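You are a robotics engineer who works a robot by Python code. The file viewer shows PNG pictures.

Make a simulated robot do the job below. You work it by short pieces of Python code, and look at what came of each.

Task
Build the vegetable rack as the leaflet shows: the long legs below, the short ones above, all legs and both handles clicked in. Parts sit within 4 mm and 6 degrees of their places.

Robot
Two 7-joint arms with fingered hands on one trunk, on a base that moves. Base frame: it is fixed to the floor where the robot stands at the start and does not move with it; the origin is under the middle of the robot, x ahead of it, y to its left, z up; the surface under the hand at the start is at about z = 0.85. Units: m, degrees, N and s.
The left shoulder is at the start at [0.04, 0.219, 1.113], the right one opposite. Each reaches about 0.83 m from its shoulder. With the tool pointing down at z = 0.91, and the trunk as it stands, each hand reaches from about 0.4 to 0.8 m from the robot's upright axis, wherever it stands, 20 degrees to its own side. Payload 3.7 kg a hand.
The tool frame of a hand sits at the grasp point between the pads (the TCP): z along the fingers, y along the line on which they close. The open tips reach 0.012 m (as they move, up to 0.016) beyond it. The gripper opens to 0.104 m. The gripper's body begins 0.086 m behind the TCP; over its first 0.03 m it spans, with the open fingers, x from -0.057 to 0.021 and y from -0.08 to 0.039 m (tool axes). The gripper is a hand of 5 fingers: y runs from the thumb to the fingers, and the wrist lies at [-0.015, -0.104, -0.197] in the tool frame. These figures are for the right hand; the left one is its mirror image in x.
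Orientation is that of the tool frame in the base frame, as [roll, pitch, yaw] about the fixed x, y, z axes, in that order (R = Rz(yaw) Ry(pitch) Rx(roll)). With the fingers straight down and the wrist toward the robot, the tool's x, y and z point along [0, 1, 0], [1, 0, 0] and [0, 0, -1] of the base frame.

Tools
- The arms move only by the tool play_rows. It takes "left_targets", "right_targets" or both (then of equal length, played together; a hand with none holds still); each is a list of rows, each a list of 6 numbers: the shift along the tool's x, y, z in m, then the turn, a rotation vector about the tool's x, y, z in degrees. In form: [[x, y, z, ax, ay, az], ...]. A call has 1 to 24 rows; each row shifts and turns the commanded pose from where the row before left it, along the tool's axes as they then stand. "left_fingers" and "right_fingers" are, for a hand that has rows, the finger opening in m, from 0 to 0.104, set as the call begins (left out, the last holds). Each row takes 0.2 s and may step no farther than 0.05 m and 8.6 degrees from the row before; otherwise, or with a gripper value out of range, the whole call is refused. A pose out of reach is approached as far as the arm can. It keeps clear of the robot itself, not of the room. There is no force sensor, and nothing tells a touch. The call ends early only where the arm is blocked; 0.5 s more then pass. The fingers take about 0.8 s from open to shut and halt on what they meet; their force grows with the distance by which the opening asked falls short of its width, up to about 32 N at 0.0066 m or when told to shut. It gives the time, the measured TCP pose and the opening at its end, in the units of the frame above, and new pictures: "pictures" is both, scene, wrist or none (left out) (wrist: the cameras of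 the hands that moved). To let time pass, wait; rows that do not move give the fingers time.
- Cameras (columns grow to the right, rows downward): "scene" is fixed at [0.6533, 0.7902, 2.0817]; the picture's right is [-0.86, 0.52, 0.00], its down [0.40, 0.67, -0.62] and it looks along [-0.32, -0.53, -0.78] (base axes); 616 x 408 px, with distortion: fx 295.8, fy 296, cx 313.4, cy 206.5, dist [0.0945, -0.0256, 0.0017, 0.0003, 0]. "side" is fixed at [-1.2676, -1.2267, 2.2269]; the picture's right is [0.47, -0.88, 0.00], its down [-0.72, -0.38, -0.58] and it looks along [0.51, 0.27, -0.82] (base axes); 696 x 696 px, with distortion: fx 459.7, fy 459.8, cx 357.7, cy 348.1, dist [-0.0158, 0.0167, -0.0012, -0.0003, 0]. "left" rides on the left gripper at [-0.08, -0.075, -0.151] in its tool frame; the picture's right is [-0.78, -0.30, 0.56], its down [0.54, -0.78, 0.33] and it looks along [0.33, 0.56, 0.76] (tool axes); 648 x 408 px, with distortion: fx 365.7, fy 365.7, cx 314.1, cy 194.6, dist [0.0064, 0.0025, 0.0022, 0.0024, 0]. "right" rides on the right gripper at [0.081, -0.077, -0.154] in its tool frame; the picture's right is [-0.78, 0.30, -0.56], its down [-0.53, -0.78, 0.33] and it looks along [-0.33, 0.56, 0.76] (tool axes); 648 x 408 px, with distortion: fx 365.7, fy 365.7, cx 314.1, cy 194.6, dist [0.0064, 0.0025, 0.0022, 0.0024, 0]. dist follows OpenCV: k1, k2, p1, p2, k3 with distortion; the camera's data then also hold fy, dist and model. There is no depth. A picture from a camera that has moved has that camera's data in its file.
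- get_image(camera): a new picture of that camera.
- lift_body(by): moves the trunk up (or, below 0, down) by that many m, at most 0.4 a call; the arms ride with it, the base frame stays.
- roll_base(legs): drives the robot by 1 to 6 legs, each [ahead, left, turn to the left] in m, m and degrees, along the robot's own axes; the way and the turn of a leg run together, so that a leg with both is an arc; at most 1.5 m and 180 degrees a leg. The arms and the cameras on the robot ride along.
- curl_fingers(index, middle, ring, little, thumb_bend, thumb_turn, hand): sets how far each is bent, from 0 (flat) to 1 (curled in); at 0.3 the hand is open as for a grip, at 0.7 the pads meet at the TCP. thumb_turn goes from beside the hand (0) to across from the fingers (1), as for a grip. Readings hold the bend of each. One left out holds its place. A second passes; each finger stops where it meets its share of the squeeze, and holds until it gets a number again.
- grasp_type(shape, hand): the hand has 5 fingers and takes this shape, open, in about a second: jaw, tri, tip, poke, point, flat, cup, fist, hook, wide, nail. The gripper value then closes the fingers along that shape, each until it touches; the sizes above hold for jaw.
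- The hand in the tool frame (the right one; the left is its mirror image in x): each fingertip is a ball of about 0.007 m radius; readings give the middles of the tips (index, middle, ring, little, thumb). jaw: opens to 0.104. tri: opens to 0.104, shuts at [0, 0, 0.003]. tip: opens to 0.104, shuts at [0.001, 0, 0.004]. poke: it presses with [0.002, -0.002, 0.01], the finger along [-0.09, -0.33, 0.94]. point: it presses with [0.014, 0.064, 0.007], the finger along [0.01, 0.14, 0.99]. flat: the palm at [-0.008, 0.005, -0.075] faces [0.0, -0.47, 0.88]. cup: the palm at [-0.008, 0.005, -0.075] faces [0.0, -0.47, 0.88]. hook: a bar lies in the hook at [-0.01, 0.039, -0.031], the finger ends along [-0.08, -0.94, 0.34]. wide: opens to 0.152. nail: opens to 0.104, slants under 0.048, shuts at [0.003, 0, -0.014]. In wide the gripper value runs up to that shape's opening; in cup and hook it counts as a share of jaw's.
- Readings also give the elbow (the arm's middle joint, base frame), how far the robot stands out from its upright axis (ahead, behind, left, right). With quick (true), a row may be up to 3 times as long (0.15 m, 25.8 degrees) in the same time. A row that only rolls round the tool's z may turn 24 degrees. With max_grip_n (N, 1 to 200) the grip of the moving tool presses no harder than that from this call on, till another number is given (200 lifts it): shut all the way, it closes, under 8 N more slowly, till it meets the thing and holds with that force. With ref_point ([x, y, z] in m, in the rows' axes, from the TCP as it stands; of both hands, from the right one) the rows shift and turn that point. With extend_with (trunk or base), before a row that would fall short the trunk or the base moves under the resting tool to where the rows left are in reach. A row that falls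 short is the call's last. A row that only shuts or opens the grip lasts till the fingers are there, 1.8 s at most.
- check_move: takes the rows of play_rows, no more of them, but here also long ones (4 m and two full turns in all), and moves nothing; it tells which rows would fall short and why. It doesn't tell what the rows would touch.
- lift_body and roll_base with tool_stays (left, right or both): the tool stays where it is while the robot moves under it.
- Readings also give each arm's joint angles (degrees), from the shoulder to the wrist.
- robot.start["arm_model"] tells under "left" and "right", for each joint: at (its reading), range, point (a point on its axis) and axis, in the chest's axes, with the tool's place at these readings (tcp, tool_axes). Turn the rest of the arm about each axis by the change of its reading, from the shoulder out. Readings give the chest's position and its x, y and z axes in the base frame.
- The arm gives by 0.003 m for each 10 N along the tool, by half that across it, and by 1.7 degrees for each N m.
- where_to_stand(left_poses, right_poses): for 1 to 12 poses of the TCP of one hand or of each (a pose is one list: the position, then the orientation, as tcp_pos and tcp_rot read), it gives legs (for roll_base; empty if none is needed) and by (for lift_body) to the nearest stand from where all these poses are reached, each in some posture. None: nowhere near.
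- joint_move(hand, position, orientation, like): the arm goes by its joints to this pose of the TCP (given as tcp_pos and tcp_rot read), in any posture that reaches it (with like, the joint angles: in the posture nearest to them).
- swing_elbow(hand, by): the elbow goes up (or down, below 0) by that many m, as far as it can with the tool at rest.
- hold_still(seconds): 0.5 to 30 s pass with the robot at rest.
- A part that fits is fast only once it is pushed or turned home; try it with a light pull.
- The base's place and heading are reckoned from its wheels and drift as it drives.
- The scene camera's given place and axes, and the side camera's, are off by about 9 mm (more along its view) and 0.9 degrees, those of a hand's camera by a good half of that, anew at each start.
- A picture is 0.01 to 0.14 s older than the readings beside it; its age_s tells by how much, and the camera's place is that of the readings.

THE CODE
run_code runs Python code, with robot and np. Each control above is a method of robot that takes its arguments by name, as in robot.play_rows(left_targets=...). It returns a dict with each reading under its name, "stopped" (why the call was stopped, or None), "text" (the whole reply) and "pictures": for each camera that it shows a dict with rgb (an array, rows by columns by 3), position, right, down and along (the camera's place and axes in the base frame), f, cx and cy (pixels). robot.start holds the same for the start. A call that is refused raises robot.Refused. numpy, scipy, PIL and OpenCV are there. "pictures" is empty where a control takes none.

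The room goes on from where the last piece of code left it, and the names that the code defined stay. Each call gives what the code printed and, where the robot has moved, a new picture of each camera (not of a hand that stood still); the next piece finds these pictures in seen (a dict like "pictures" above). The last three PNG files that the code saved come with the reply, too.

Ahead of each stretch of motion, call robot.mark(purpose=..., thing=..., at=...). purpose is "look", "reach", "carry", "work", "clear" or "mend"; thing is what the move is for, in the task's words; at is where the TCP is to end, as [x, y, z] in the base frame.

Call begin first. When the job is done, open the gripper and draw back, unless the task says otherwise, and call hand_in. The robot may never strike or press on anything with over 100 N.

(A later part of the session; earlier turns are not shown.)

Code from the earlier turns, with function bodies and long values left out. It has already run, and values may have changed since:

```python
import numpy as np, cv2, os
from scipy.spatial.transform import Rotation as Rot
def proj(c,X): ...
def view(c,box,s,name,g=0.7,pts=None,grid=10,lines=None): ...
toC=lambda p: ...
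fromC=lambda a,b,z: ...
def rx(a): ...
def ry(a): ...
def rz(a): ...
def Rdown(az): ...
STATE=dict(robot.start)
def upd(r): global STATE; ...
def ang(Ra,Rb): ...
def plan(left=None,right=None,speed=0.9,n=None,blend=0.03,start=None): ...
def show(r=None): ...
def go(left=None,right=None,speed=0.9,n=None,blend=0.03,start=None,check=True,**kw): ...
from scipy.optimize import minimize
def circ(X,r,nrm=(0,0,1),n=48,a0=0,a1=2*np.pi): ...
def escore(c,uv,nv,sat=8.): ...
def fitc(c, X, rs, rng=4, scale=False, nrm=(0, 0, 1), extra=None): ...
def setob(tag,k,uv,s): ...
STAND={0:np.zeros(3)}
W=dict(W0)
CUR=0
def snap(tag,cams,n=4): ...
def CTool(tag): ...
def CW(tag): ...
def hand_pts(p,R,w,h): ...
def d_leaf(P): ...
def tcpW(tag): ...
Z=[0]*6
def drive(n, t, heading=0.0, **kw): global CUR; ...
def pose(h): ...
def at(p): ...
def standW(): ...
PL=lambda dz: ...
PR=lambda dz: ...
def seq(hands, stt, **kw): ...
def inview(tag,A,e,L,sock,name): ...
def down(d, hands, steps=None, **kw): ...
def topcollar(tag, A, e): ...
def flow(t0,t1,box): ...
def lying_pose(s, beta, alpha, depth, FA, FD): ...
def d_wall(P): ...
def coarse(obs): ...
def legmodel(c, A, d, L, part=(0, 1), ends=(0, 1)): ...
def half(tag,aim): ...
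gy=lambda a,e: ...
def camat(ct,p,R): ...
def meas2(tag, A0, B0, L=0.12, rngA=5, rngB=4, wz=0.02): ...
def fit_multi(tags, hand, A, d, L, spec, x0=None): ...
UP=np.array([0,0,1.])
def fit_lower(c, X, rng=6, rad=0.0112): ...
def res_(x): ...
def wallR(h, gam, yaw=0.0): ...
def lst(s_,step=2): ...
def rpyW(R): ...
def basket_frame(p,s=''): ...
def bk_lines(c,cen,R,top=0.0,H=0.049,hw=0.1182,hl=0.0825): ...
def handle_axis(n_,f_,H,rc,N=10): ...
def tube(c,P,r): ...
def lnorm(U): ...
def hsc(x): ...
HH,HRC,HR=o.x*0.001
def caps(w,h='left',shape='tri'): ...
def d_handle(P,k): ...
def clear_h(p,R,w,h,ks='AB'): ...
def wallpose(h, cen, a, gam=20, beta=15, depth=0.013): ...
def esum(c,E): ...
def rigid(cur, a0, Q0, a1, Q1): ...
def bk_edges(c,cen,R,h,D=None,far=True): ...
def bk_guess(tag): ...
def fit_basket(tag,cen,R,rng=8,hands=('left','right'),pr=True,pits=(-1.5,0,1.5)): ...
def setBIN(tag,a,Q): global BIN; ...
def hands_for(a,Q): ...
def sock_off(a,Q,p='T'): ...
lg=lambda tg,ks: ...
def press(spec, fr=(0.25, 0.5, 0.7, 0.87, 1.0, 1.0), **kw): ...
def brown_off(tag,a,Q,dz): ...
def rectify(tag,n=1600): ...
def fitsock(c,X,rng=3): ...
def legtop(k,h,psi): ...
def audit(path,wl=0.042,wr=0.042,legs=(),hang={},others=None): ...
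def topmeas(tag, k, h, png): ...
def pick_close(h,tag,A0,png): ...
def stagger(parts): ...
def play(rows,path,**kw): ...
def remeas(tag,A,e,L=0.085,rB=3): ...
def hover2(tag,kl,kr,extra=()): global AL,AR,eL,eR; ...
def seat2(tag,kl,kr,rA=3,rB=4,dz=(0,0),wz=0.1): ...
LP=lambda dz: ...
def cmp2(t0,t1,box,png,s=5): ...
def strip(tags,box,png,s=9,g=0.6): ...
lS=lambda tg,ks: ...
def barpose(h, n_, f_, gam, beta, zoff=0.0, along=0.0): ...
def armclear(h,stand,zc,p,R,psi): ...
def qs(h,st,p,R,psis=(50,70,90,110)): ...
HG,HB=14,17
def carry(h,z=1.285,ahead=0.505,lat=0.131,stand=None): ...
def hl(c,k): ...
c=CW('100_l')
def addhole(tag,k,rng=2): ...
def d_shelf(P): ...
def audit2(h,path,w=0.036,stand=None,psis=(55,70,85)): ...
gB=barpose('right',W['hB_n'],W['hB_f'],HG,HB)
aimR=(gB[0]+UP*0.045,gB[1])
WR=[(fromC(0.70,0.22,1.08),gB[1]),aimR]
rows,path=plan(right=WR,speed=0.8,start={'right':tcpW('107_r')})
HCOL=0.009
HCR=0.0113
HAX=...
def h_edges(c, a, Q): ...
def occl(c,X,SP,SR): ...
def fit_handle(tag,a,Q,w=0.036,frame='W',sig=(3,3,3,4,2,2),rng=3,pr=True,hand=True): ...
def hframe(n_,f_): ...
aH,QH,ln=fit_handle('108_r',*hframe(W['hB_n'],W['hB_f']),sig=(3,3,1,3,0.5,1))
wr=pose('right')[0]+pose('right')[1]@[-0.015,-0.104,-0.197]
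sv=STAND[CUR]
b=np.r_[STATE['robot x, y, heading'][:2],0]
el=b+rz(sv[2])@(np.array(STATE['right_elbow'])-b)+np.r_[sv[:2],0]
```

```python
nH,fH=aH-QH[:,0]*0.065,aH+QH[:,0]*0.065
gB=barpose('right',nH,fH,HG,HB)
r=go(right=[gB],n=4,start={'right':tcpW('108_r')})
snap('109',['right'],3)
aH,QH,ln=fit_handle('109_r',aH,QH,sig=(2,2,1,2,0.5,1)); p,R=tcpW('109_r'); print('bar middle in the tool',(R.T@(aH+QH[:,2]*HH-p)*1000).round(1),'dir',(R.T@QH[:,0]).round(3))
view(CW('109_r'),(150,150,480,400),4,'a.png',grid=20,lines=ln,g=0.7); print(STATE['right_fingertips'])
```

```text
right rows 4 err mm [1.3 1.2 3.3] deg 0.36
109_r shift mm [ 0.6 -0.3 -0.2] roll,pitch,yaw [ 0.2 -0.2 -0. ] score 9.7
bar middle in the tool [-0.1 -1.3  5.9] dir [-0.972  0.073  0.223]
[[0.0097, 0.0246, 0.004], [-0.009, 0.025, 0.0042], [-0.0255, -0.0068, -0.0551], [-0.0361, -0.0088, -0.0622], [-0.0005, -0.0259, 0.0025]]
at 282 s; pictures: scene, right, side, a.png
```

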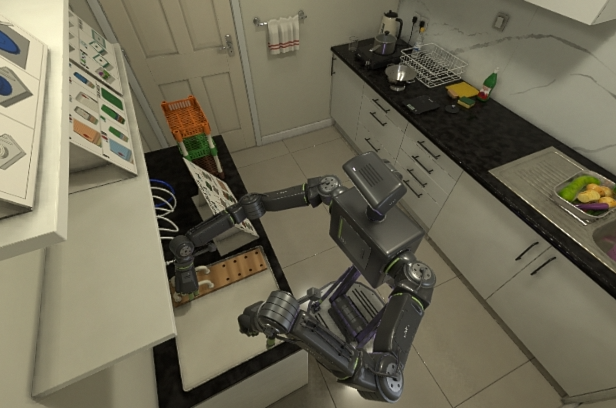

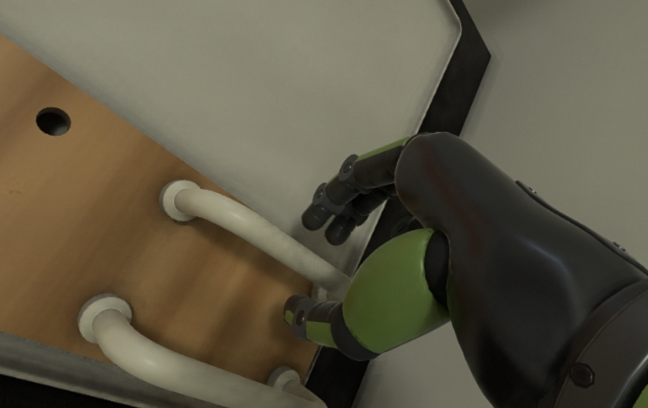

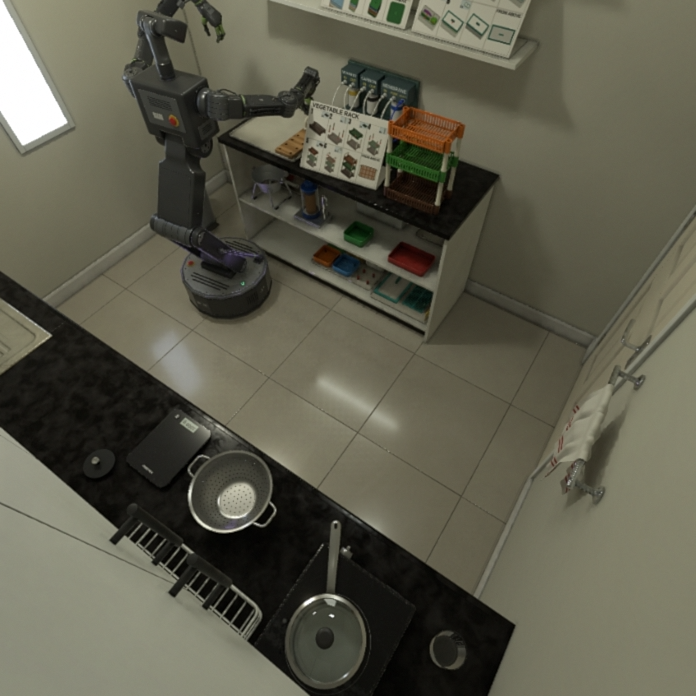

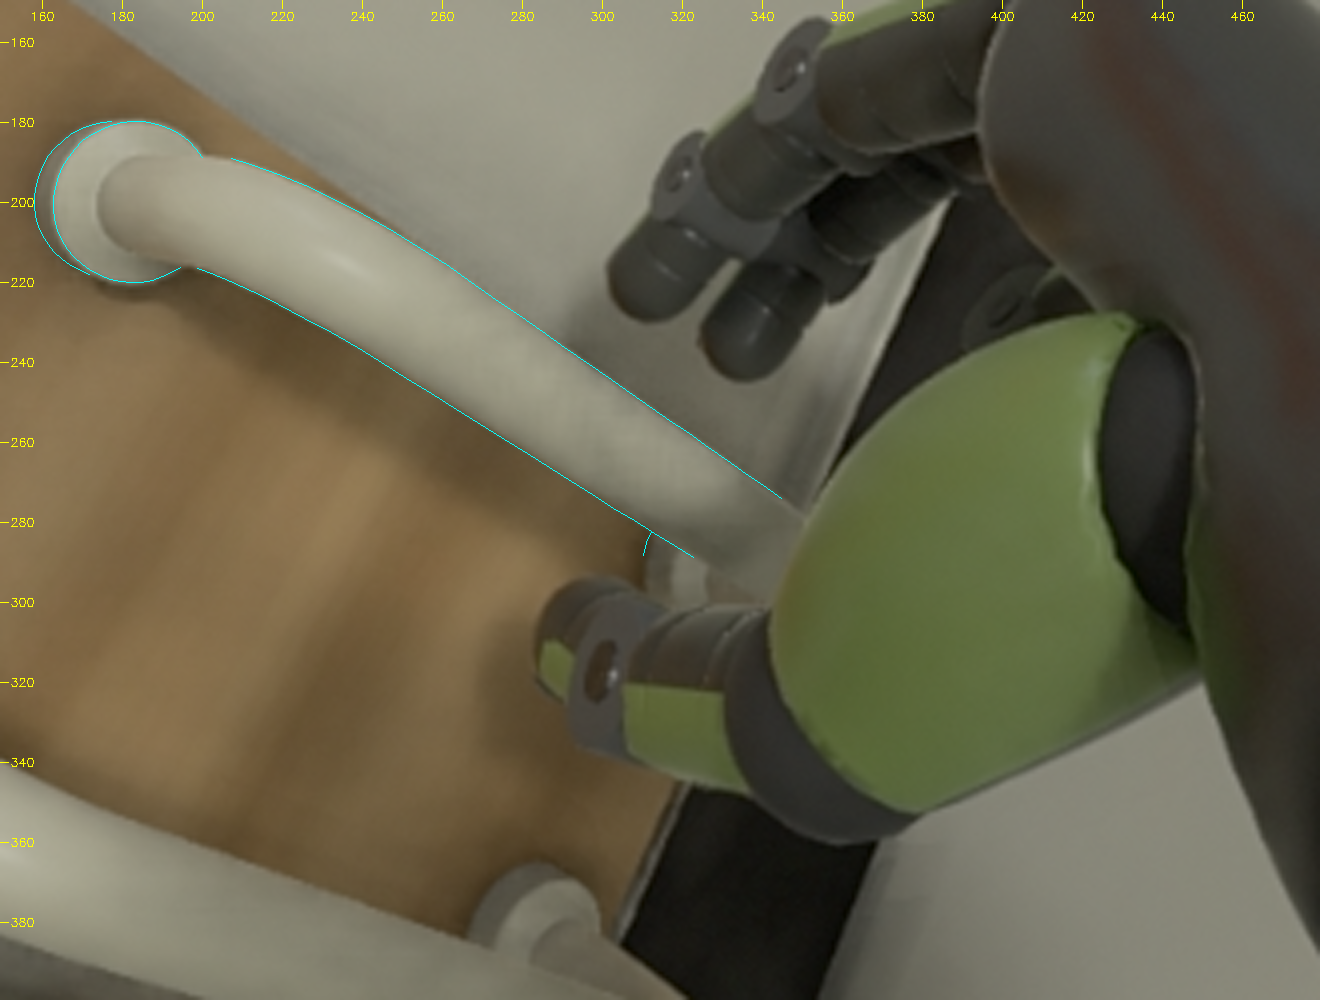

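```python
def barR(h,a,gam=HG,beta=HB):
    sg=1 if h=='left' else -1; return rz(a)@rx(np.radians(sg*beta))@ry(np.radians(-gam))@Rdown(-90*sg)
def barpose(h,n_,f_,gam,beta,zoff=0.0,along=0.0):
    u=f_-n_; R=barR(h,np.arctan2(u[1],u[0]),gam,beta)
    return (n_+f_)/2+u/np.linalg.norm(u)*along+UP*(HH+zoff)-R@np.array([0,0,0.002]),R
def carry(h,z=1.285,ahead=0.505,lat=0.131,stand=None):
    sx,sy,sh=stand if stand is not None else standW(); sg=1 if h=='left' else -1
    return np.r_[sx,sy,0]+rz(np.radians(sh))@np.array([ahead,sg*lat,z]),barR(h,np.radians(sh))
nH,fH=aH-QH[:,0]*0.065,aH+QH[:,0]*0.065
gB=barpose('right',nH,fH,HG,HB); print(ang(gB[1],pose('right')[1]))
r=go(right=[gB],n=2,start={'right':tcpW('109_r')},right_fingers=0.028)
snap('110',['right'],3)
aH,QH,ln=fit_handle('110_r',aH,QH,w=0.028,sig=(2,2,1,2,0.5,1)); p,R=tcpW('110_r'); print('bar middle in the tool',(R.T@(aH+QH[:,2]*HH-p)*1000).round(1),'dir',(R.T@QH[:,0]).round(3))
view(CW('110_r'),(150,150,480,400),4,'a.png',grid=20,lines=ln,g=0.7); print(STATE['right_fingertips'])
```

```text
4.440610462001392
right rows 2 err mm [2.3 0.4 0.8] deg 0.44
110_r shift mm [0.5 5.1 0.1] roll,pitch,yaw [-4.2 -0.2  0.5] score 7.4
bar middle in the tool [1.  4.  1.3] dir [-0.972  0.002  0.237]
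[[0.0083, 0.0147, 0.0026], [-0.0085, 0.0162, 0.0023], [-0.025, -0.0063, -0.0571], [-0.0356, -0.0077, -0.062], [0.0011, -0.01, 0.0005]]
at 283 s; pictures: scene, right, side, a.png
```

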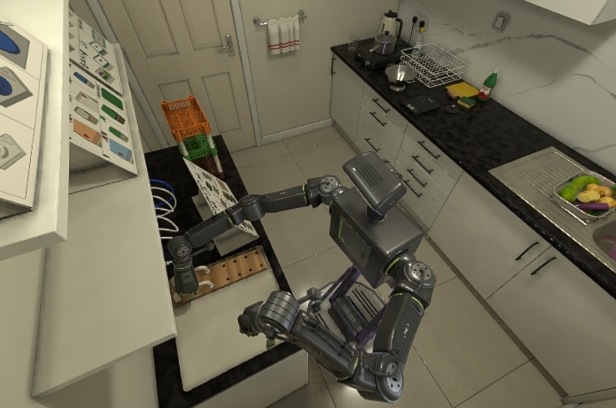

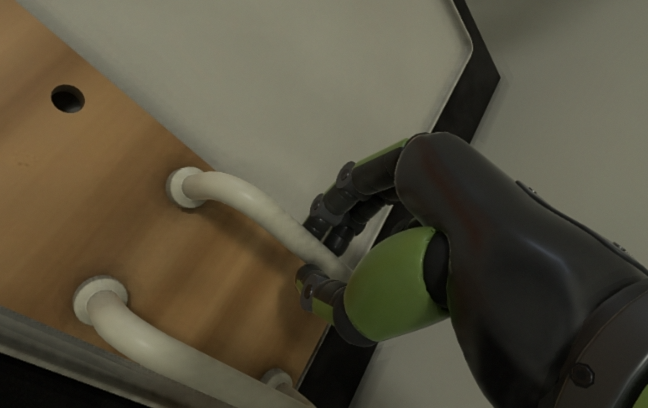

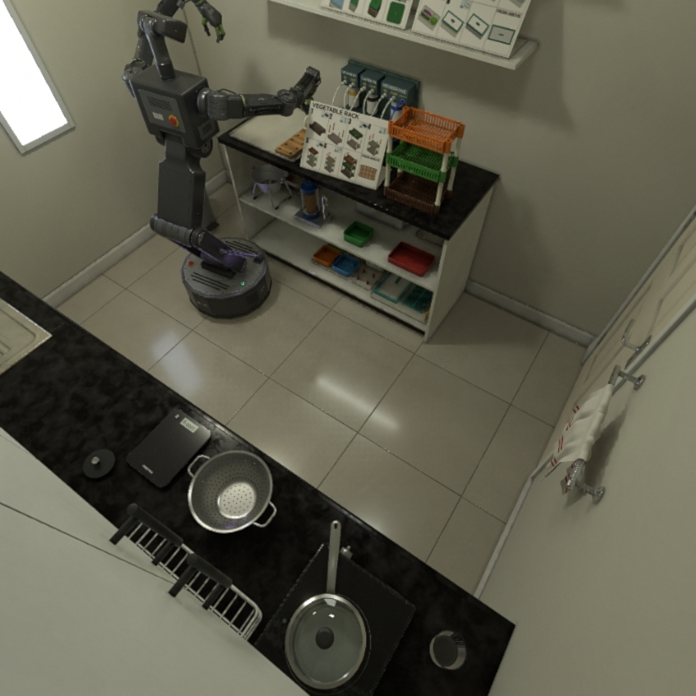

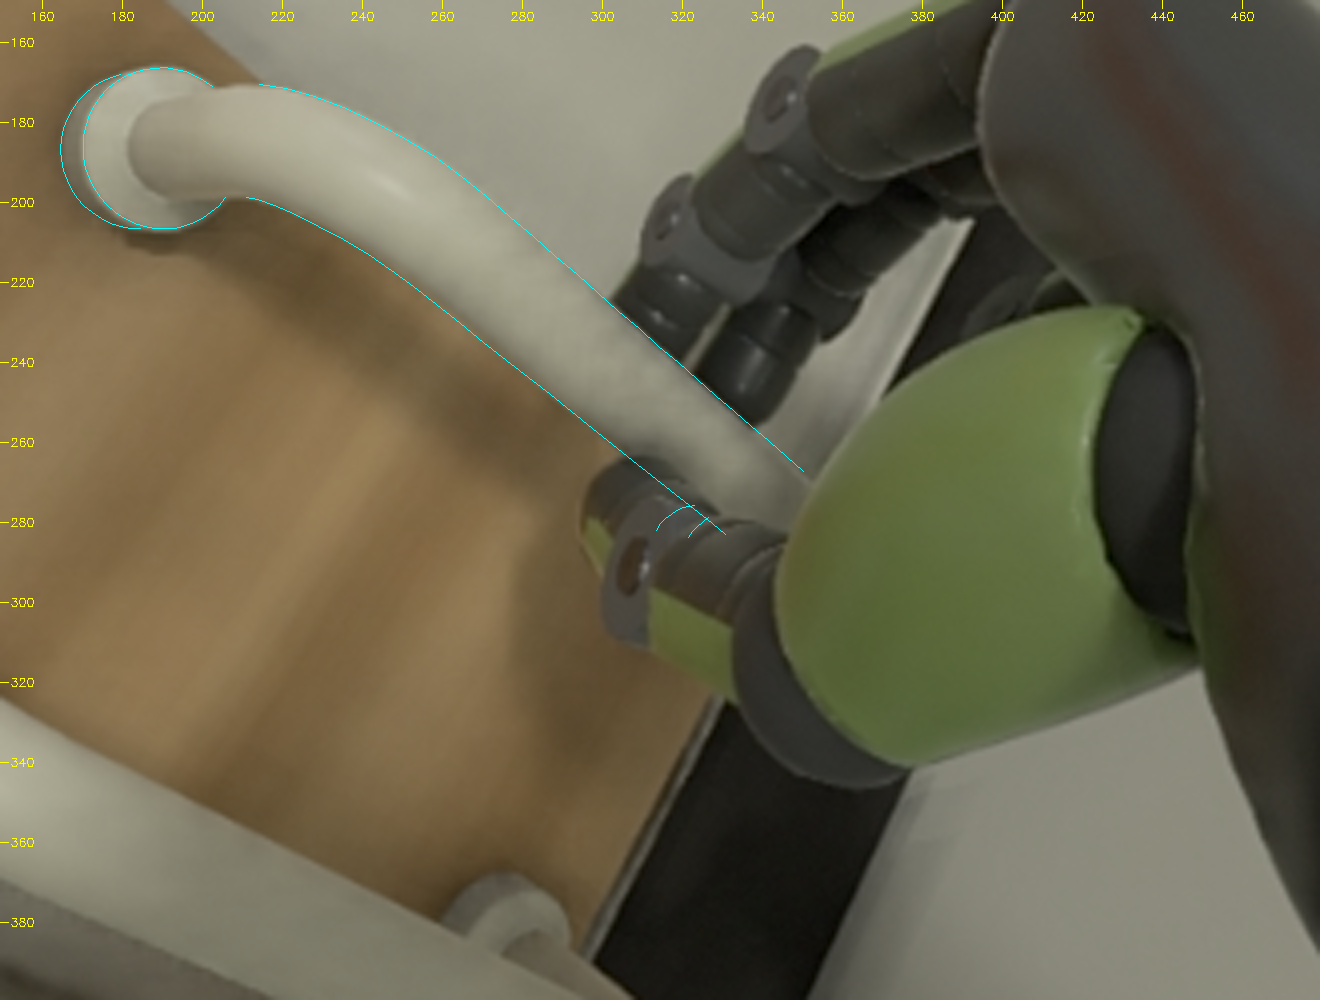

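```python
print(STATE['right_gripper_width'],STATE['right_bend'])
r=upd(robot.play_rows(right_targets=[Z],right_fingers=0,max_grip_n=20))
print(r['right_gripper_width'],r['right_bend'],r['right_fingertips'],r['clock'])
snap('111',['right'],3)
aH,QH,ln=fit_handle('111_r',aH,QH,w=0.012,sig=(2,3,2,4,1.5,1.5)); p,R=tcpW('111_r'); print('bar middle in the tool',(R.T@(aH+QH[:,2]*HH-p)*1000).round(1),'dir',(R.T@QH[:,0]).round(3),toC(aH).round(4),Rot.from_matrix(rz(np.radians(6.4))@QH).as_euler('xyz',degrees=True).round(1))
view(CW('111_r'),(150,150,480,400),4,'a.png',grid=20,lines=ln,g=0.7)
```

```text
0.024 [0.65, 0.64, 0.96, 0.97, 0.63, 1.0]
0.0133 [0.66, 0.66, 0.99, 1.0, 0.66, 1.0] [[0.009, 0.0136, 0.0034], [-0.0089, 0.0142, 0.0027], [-0.0256, -0.0065, -0.0606], [-0.036, -0.0065, -0.0666], [0.0016, -0.0102, 0.0025]] 283.9
111_r shift mm [ 0.2 -0.5 -0.6] roll,pitch,yaw [ 0.2  0.3 -0.5] score 7.9
bar middle in the tool [0.9 3.7 1.6] dir [-0.97  -0.005  0.245] [0.7716 0.1921 0.881 ] [-3.9 -0.2 -0.2]
at 284 s; pictures: scene, right, side, a.png
```

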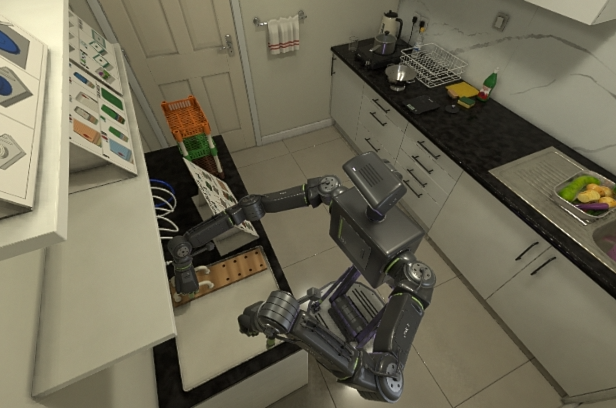

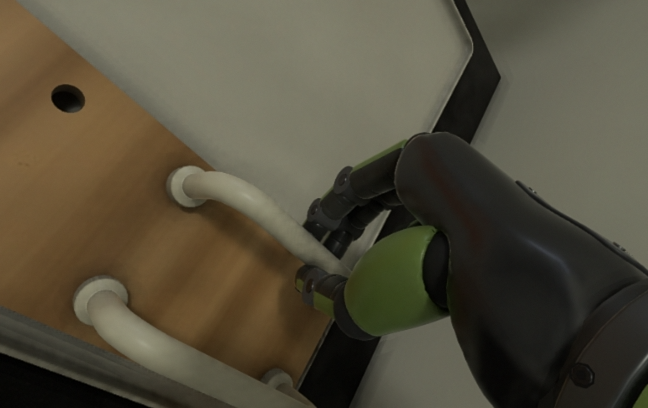

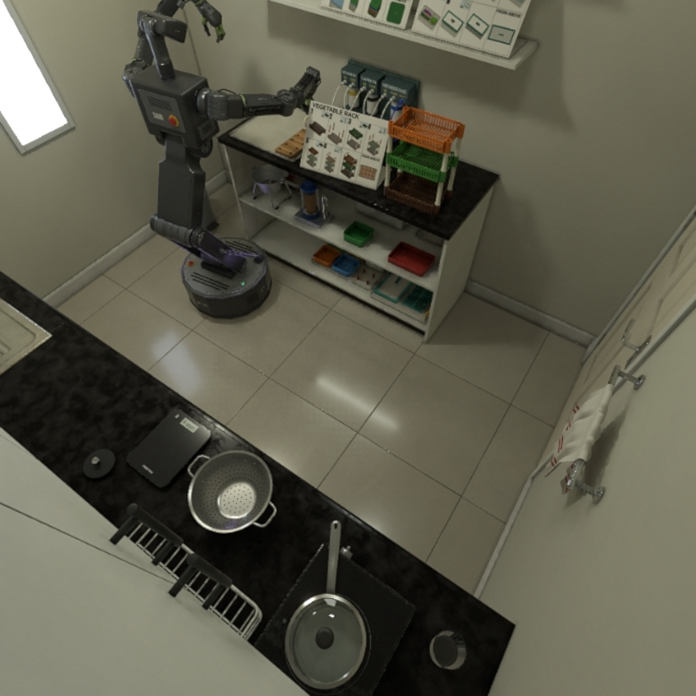

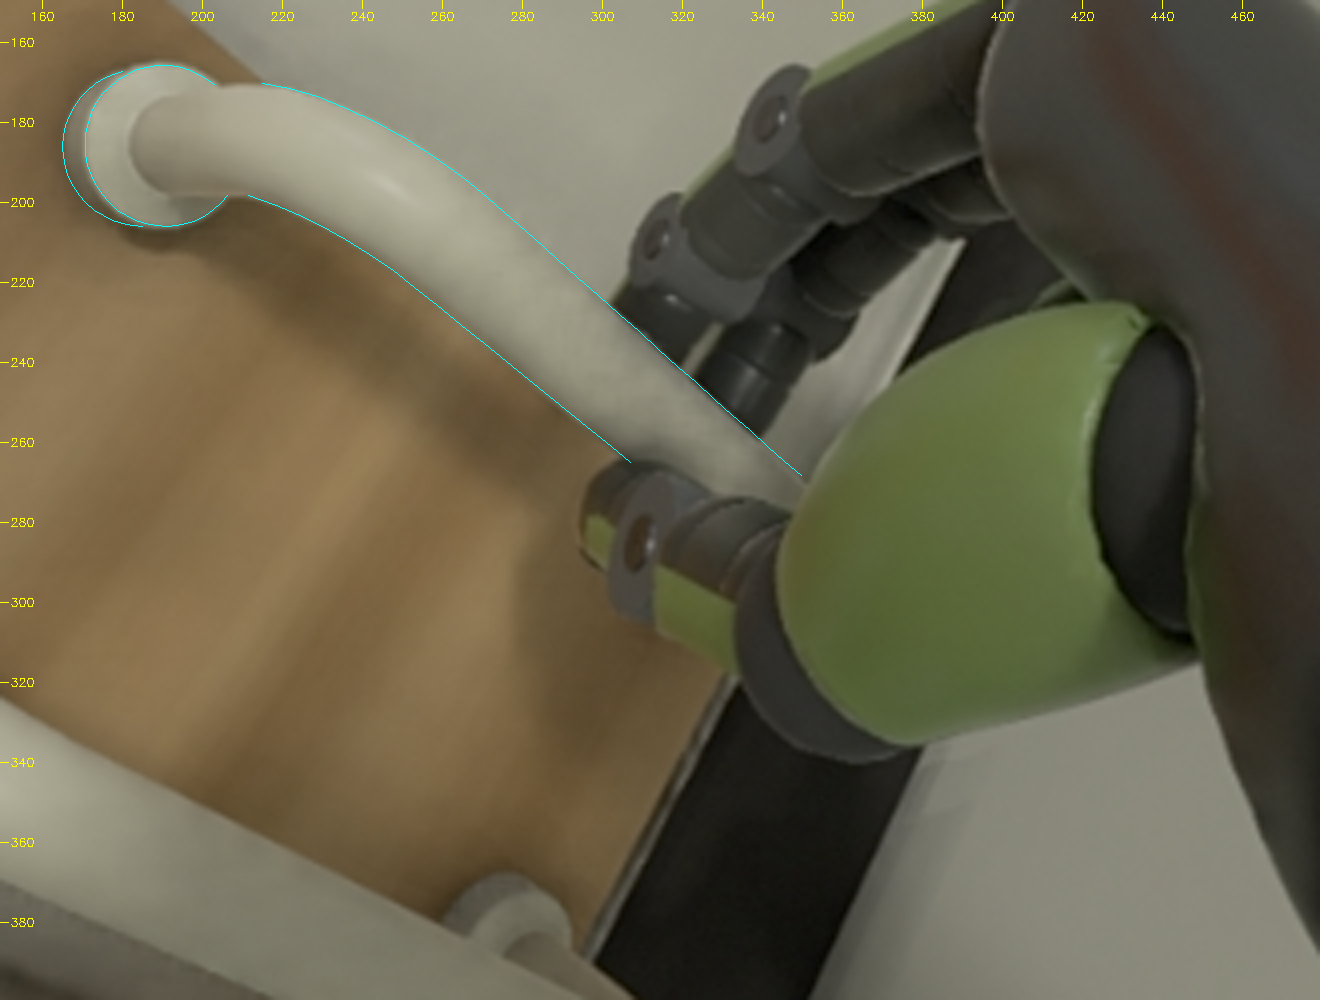

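```python
HIN={}
def setHIN(tag,a,Q):
    h='left' if tag[-1]=='l' else 'right'; p,R=tcpW(tag); HIN[h]=(R.T@(a-p),R.T@Q)
setHIN('111_r',aH,QH)
def lift_handle(h,upv):
    p,R=pose(h); d=R.T@((upv+UP)/2)
    r=upd(robot.play_rows(**{h+'_targets':[[float(x) for x in d*s]+[0,0,0] for s in(0.003,0.007,0.010,0.010)]})); print(r['stopped'],((pose(h)[0]-p)*1000).round(1),r[h+'_gripper_width'],r[h+'_fingertips'])
def inhand(tag,sig=(2,2,2,4,2,2),png=None,rng=3):
    h='left' if tag[-1]=='l' else 'right'; a,Q,ln=fit_handle(tag,*HIN[h],w=0.012,frame='T',sig=sig,rng=rng); HIN[h]=(a,Q); p,R=tcpW(tag)
    print(' bar in tool',((a+Q[:,2]*HH)*1000).round(1),'world',toC(p+R@a).round(4),Rot.from_matrix(rz(np.radians(6.4))@R@Q).as_euler('xyz',degrees=True).round(1))
    if png: view(CTool(tag),(130,140,400,340) if h=='right' else (250,130,520,330),4,png,grid=20,lines=ln,g=0.7)
    return ln
robot.mark(purpose='carry',thing='handle',at=at(carry('right',1.30)[0]))
lift_handle('right',QH[:,2])
snap('112',['right'],3); _=inhand('112_r',png='a.png')
```

```text
None [-2.4 -1.3 29.5] 0.0131 [[0.009, 0.0136, 0.0034], [-0.0089, 0.0142, 0.0027], [-0.0247, -0.0046, -0.0658], [-0.0371, -0.0063, -0.0714], [0.0016, -0.0102, 0.0025]]
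112_r shift mm [ 0.   0.2 -0.5] roll,pitch,yaw [-0.1  0.9 -1.2] score 7.7
 bar in tool [0.9 4.  2. ] world [0.7696 0.1913 0.9092] [-4.   0.8 -1.6]
at 285 s; pictures: scene, right, side, a.png
```

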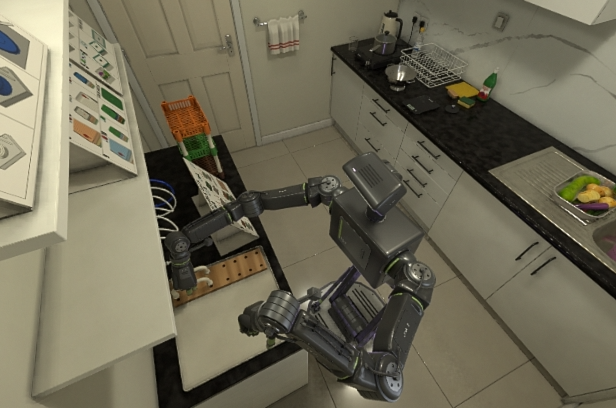

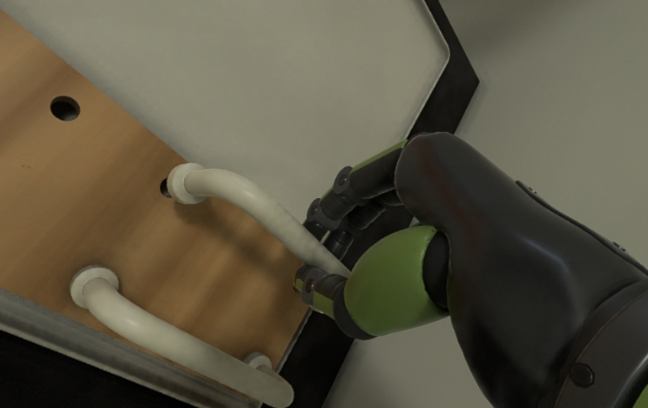

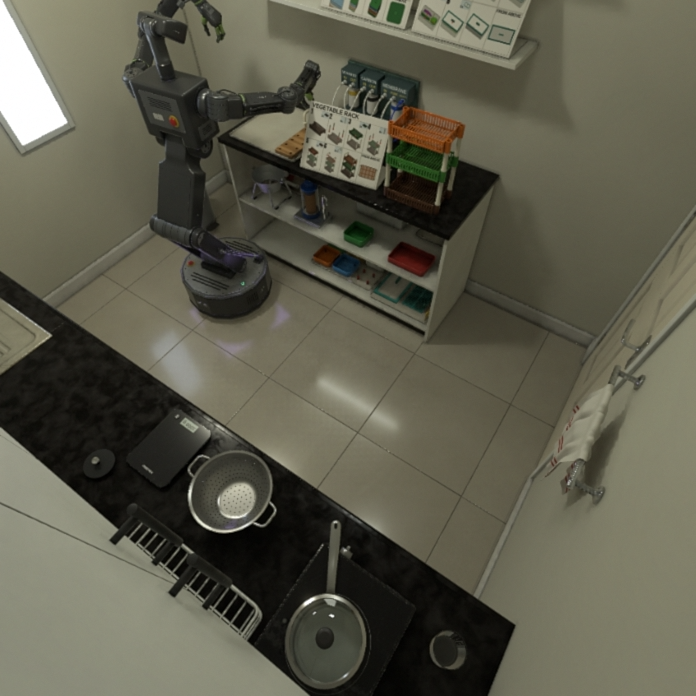

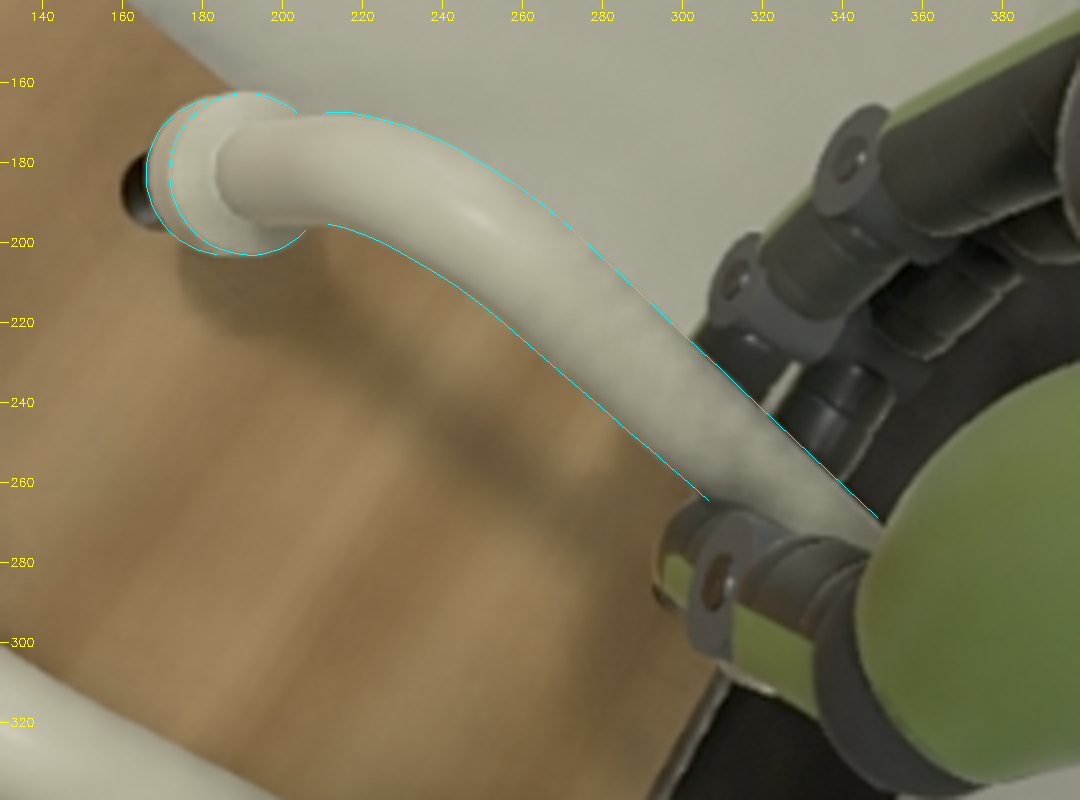

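```python
def hand_for(h,a,Q): R=Q@HIN[h][1].T; return a-R@HIN[h][0],R
def carryH(h,zbar=1.305,ahead=0.505):
    sx,sy,sh=standW(); sg=1 if h=='left' else -1; Q=rz(np.radians(sh)); return hand_for(h,np.r_[sx,sy,0]+Q@np.array([ahead,sg*0.131,zbar-HH]),Q)
pr,Rr=pose('right'); cR=carryH('right')
WR=[(pr+fromC(-0.01,0.003,0.035),Rr),(fromC(0.69,0.23,1.09),Rr),cR]
rows,path=plan(right=WR,speed=0.8,start={'right':tcpW('112_r')}); audit2('right',path['right'][::2],w=0.012)
print(qs('right',standW(),*cR,psis=(70,90,110)))
play(rows,path); show()
snap('113',['left','right'],3); _=inhand('113_r',png='a.png')
p,R=tcpW('113_r'); c=CW('113_l'); a,Q=p+R@HIN['right'][0],R@HIN['right'][1]
view(c,(100,0,400,200),4,'b.png',grid=20,lines=[proj(c,X) for nm,X,m,w_ in h_edges(c,a,Q)],g=0.7)
```

```text
[0.767 0.192 0.97 ] shelf 183 leaf 87 {'A': '57t', 'B': '21i'} forearm [40, 44, 52] q4 46
[0.737 0.206 1.026] shelf 128 leaf 110 {'A': '106t', 'B': '78i'} forearm [60, 71, 86] q4 62
[0.696 0.228 1.084] shelf 82 leaf 157 {'A': '169t', 'B': '144i'} forearm [92, 110, 132] q4 75
[0.67  0.259 1.146] shelf 51 leaf 201 {'A': '242t', 'B': '216t'} forearm [122, 148, 178] q4 79
[0.646 0.291 1.21 ] shelf 55 leaf 243 {'A': '317t', 'B': '290t'} forearm [145, 180, 218] q4 78
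[0.624 0.324 1.273] shelf 66 leaf 297 {'A': '390t', 'B': '363t'} forearm [177, 209, 249] q4 74
[0.611 0.341 1.308] shelf 75 leaf 330 {'A': '431t', 'B': '403t'} forearm [201, 230, 267] q4 70
70:m14 q4 71 q6 -101 | 90:m25 q4 71 q6 -90 | 110:m27 q4 71 q6 -81
right rows 13 err mm [-0.2  2.7 -0.4] deg 0.31
t=288.9 stopped: None base [0.1559, 0.3771, 0.0] chest [0.1568, 0.3779, 1.2276]
  left [0.6547, 0.5069, 1.2701] [-162.9, -14.2, 0.0] w 0.0373 q [102.8, 27.4, -58.1, 79.2, 95.4, -104.5, -35.7] el [0.4716, 0.7314, 1.3045]
  right [0.6612, 0.2454, 1.3077] [-166.5, 14.7, -175.0] w 0.013 q [108.5, 27.3, -60.4, 71.1, 102.1, -103.9, -44.6] el [0.4628, 0.0289, 1.3301]
113_r shift mm [ 0.2 -0.5  0.9] roll,pitch,yaw [-0.5  1.5  0.8] score 9.0
 bar in tool [0.5 3.3 1.4] world [0.6084 0.3471 1.2597] [-0.6  1.4  8.7]
at 289 s; pictures: scene, right, side, a.png, b.png
```

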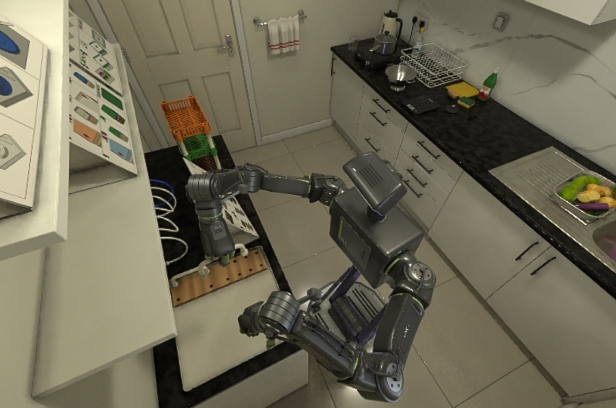

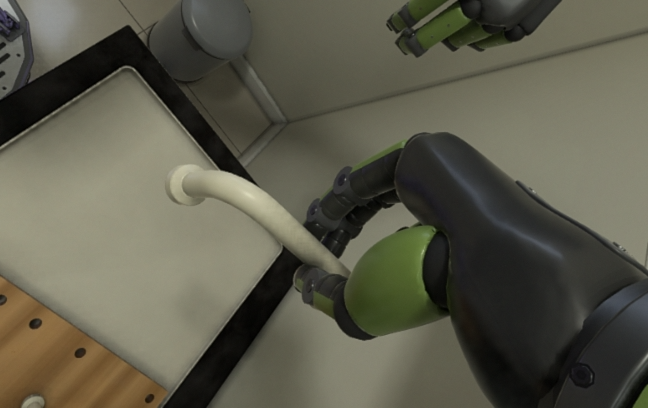

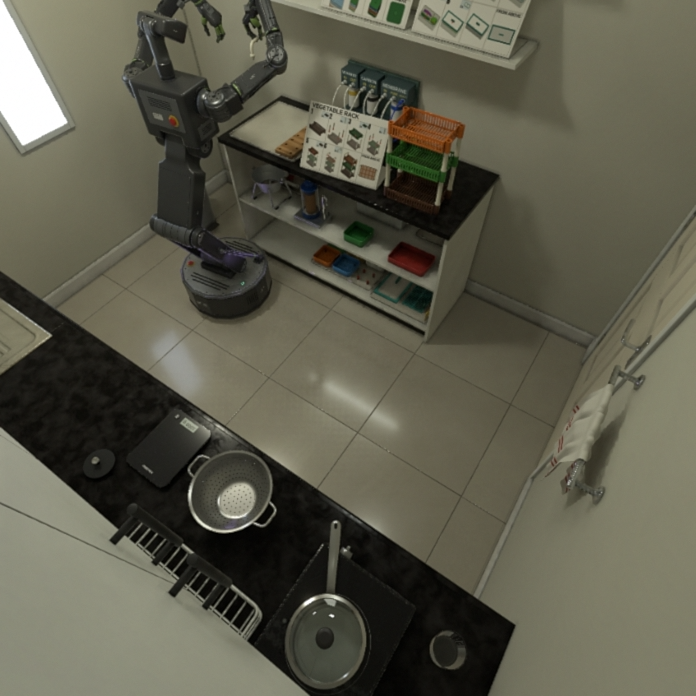

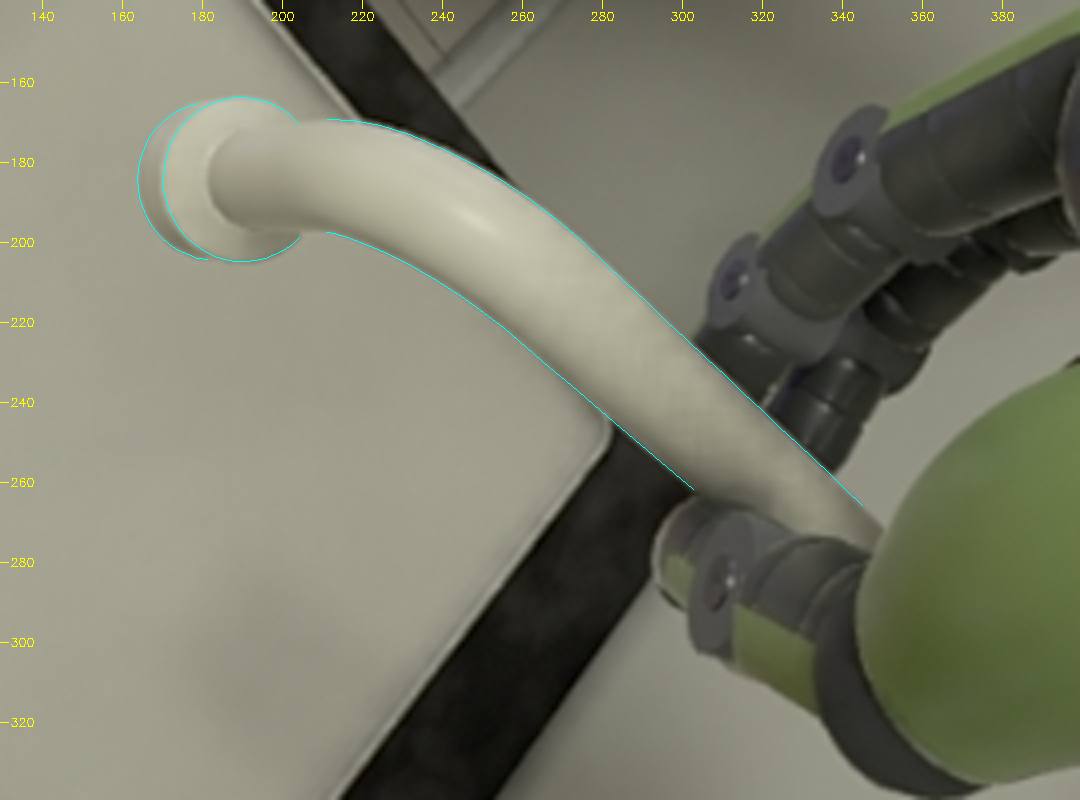

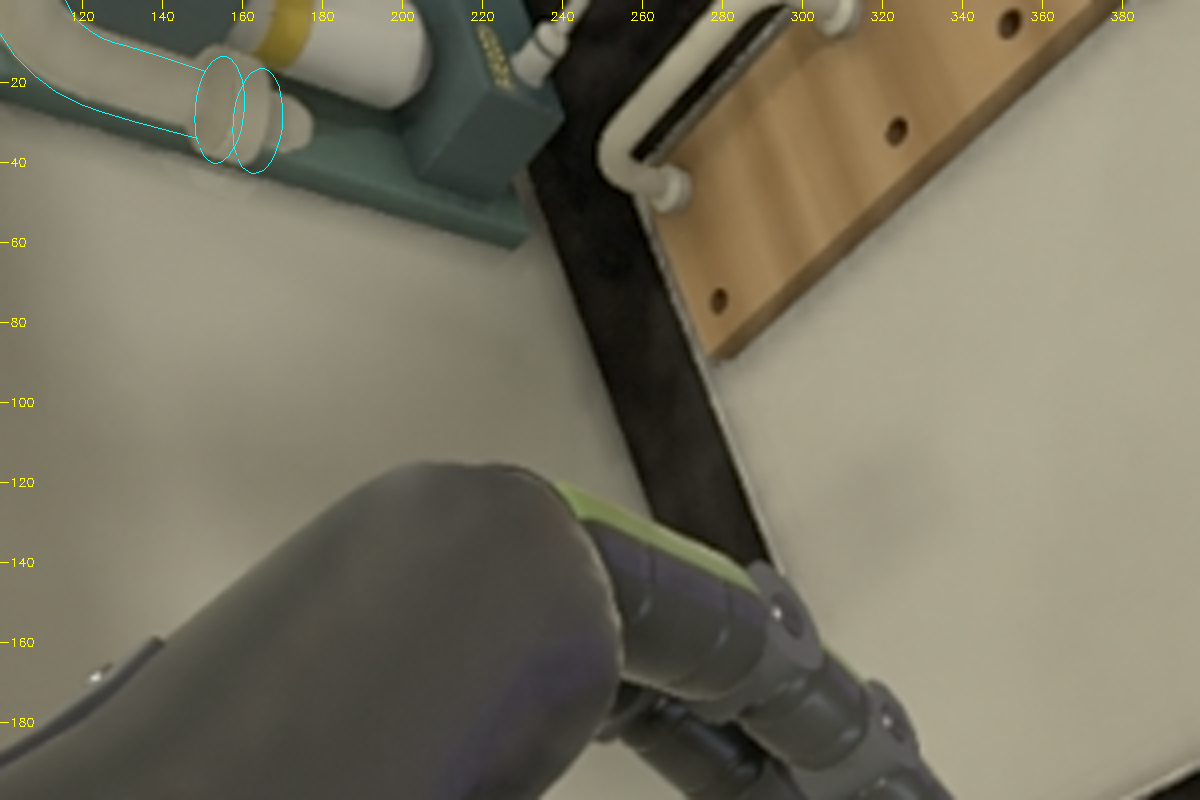

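```python
robot.mark(purpose='reach',thing='handle',at=at(barpose('left',W['hA_n'],W['hA_f'],HG,HB)[0]))
r=drive(0.097,-0.04,heading=-7); show()
snap('114',['left','right'],3); _=inhand('114_r')
for k in('A1','A2','B1'): W['ho'+k]=fromC({'1':0.486,'2':0.536}[k[1]],0.1212 if k[0]=='A' else 0.1912,0.8735)
W['hoB5']=fromC(0.705,0.1908,0.8735); W['hoB6']=fromC(0.835,0.1905,0.8735)
HO=[k for k in W if k.startswith('ho') and k!='hole']
c=CW('114_l'); view(c,(0,0,648,408),2,'a.png',grid=50,lines=hl(c,'A')+[proj(c,circ(W[k],0.0063,UP)) for k in HO],g=0.6)
print({k:proj(c,W[k])[0].round() for k in HO+['hA_n','hA_f']})
```

```text
drove [ 0.002 -0.449] -14.6 now [ 0.101 -0.041  0.   ] -15.0 None
t=292.3 stopped: None base [0.0962, -0.0521, -15.0] chest [0.1015, -0.0534, 1.2276]
  left [0.6171, -0.0597, 1.27] [-162.9, -14.2, -15.4] w 0.0373 q [102.8, 27.4, -58.1, 79.2, 95.4, -104.5, -35.6] el [0.4964, 0.2041, 1.306]
  right [0.5529, -0.3127, 1.3097] [-166.4, 14.9, 169.9] w 0.0126 q [108.6, 27.2, -60.4, 71.1, 102.1, -103.9, -44.5] el [0.3073, -0.4686, 1.3322]
114_r shift mm [-0.9  0.4 -1.1] roll,pitch,yaw [-1.3 -0.1 -0.4] score 10.2
 bar in tool [1.6 3.9 2. ] world [ 0.5761 -0.2216  1.2596] [-1.8  1.2 -6.9]
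{'hoA3': array([563., 246.]), 'hoA4': array([528., 267.]), 'hoB2': array([654., 272.]), 'hoB3': array([610., 294.]), 'hoB4': array([570., 314.]), 'hoA1': array([645., 195.]), 'hoA2': array([602., 222.]), 'hoB1': array([705., 246.]), 'hoB5': array([523., 339.]), 'hoB6': array([449., 376.]), 'hA_n': array([484., 295.]), 'hA_f': array([417., 336.])}
at 292 s; pictures: scene, right, left, side, a.png
```

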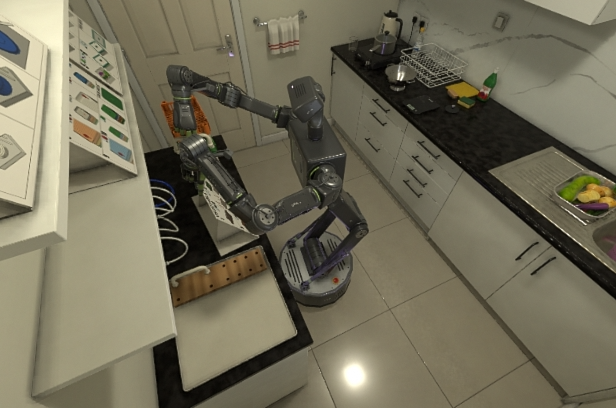

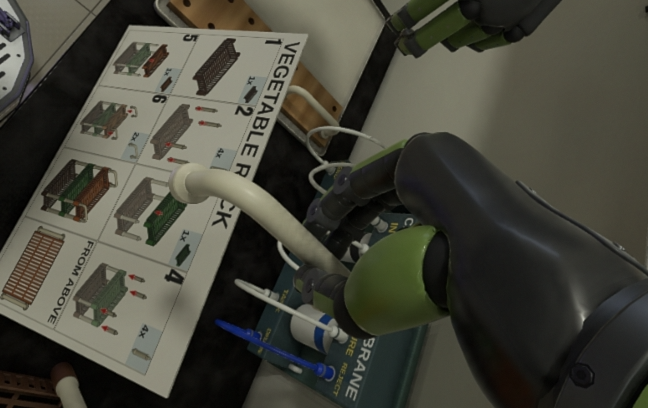

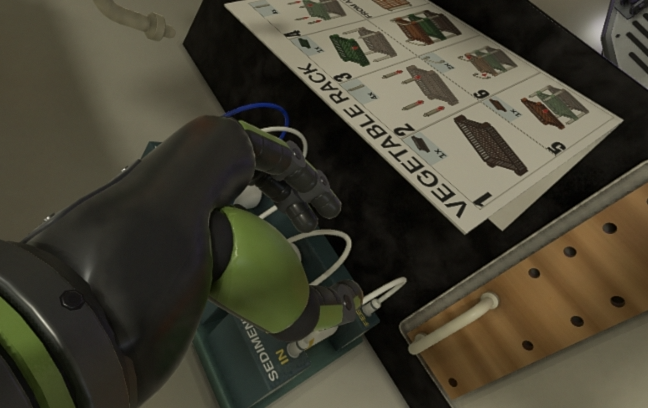

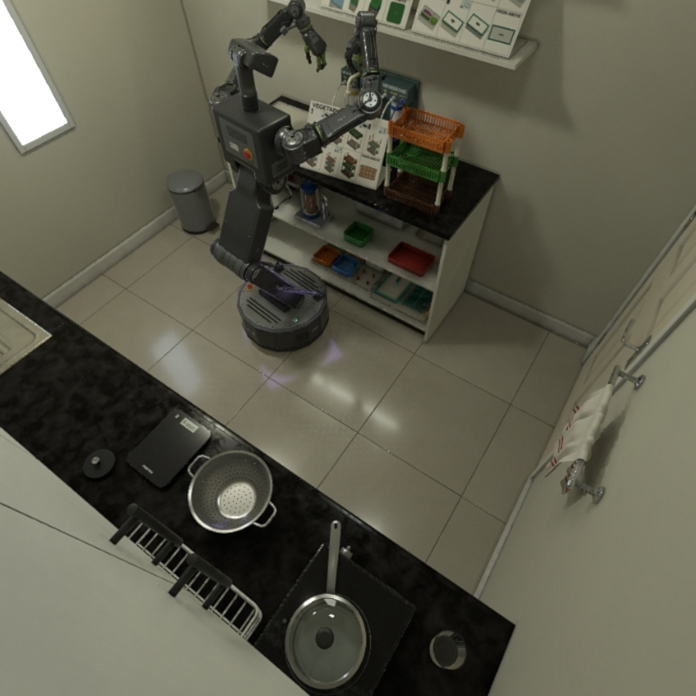

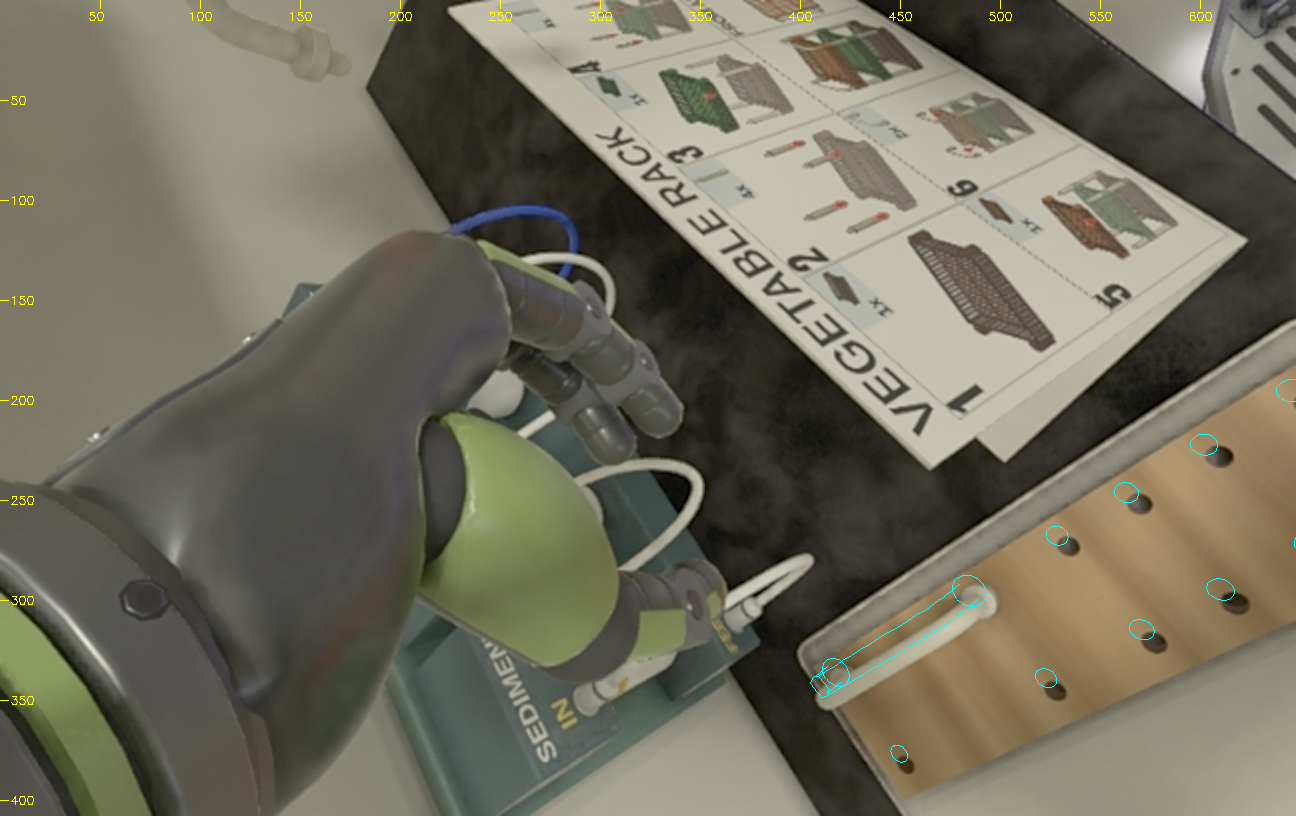

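```python
coarse([('114_l','hoA2',(609.5,227.5)),('114_l','hoA3',(569.5,251.5)),('114_l','hoA4',(534,273)),('114_l','hoB3',(617.5,301.5)),('114_l','hoB4',(577,320.5)),('114_l','hoB5',(527.5,345)),('114_l','hoB6',(453,382.5))])
print(toC(np.r_[standW()[:2],0]),standW()[2]+6.4)
aA,QA,ln=fit_handle('114_l',*hframe(W['hA_n'],W['hA_f']),sig=(3,3,1,3,0.5,1)); print(toC(aA).round(4))
view(CW('114_l'),(270,210,520,390),5,'a.png',grid=20,lines=ln,g=0.7)
view(CW('114_r'),(270,60,420,220),6,'b.png',grid=10,g=0.7)
view(CW('98_l'),(0,0,200,160),6,'c.png',grid=10,g=0.7)
```

```text
stand [-0.0097  0.0053  0.0243] 1.39 rms 0.4
[ 0.0912 -0.0368  0.    ] -7.208350457394097
114_l shift mm [1.1 0.1 0.1] roll,pitch,yaw [-0.1 -0.2  0.1] score 16.0
[0.7712 0.1203 0.882 ]
at 292 s; pictures: a.png, b.png, c.png
```

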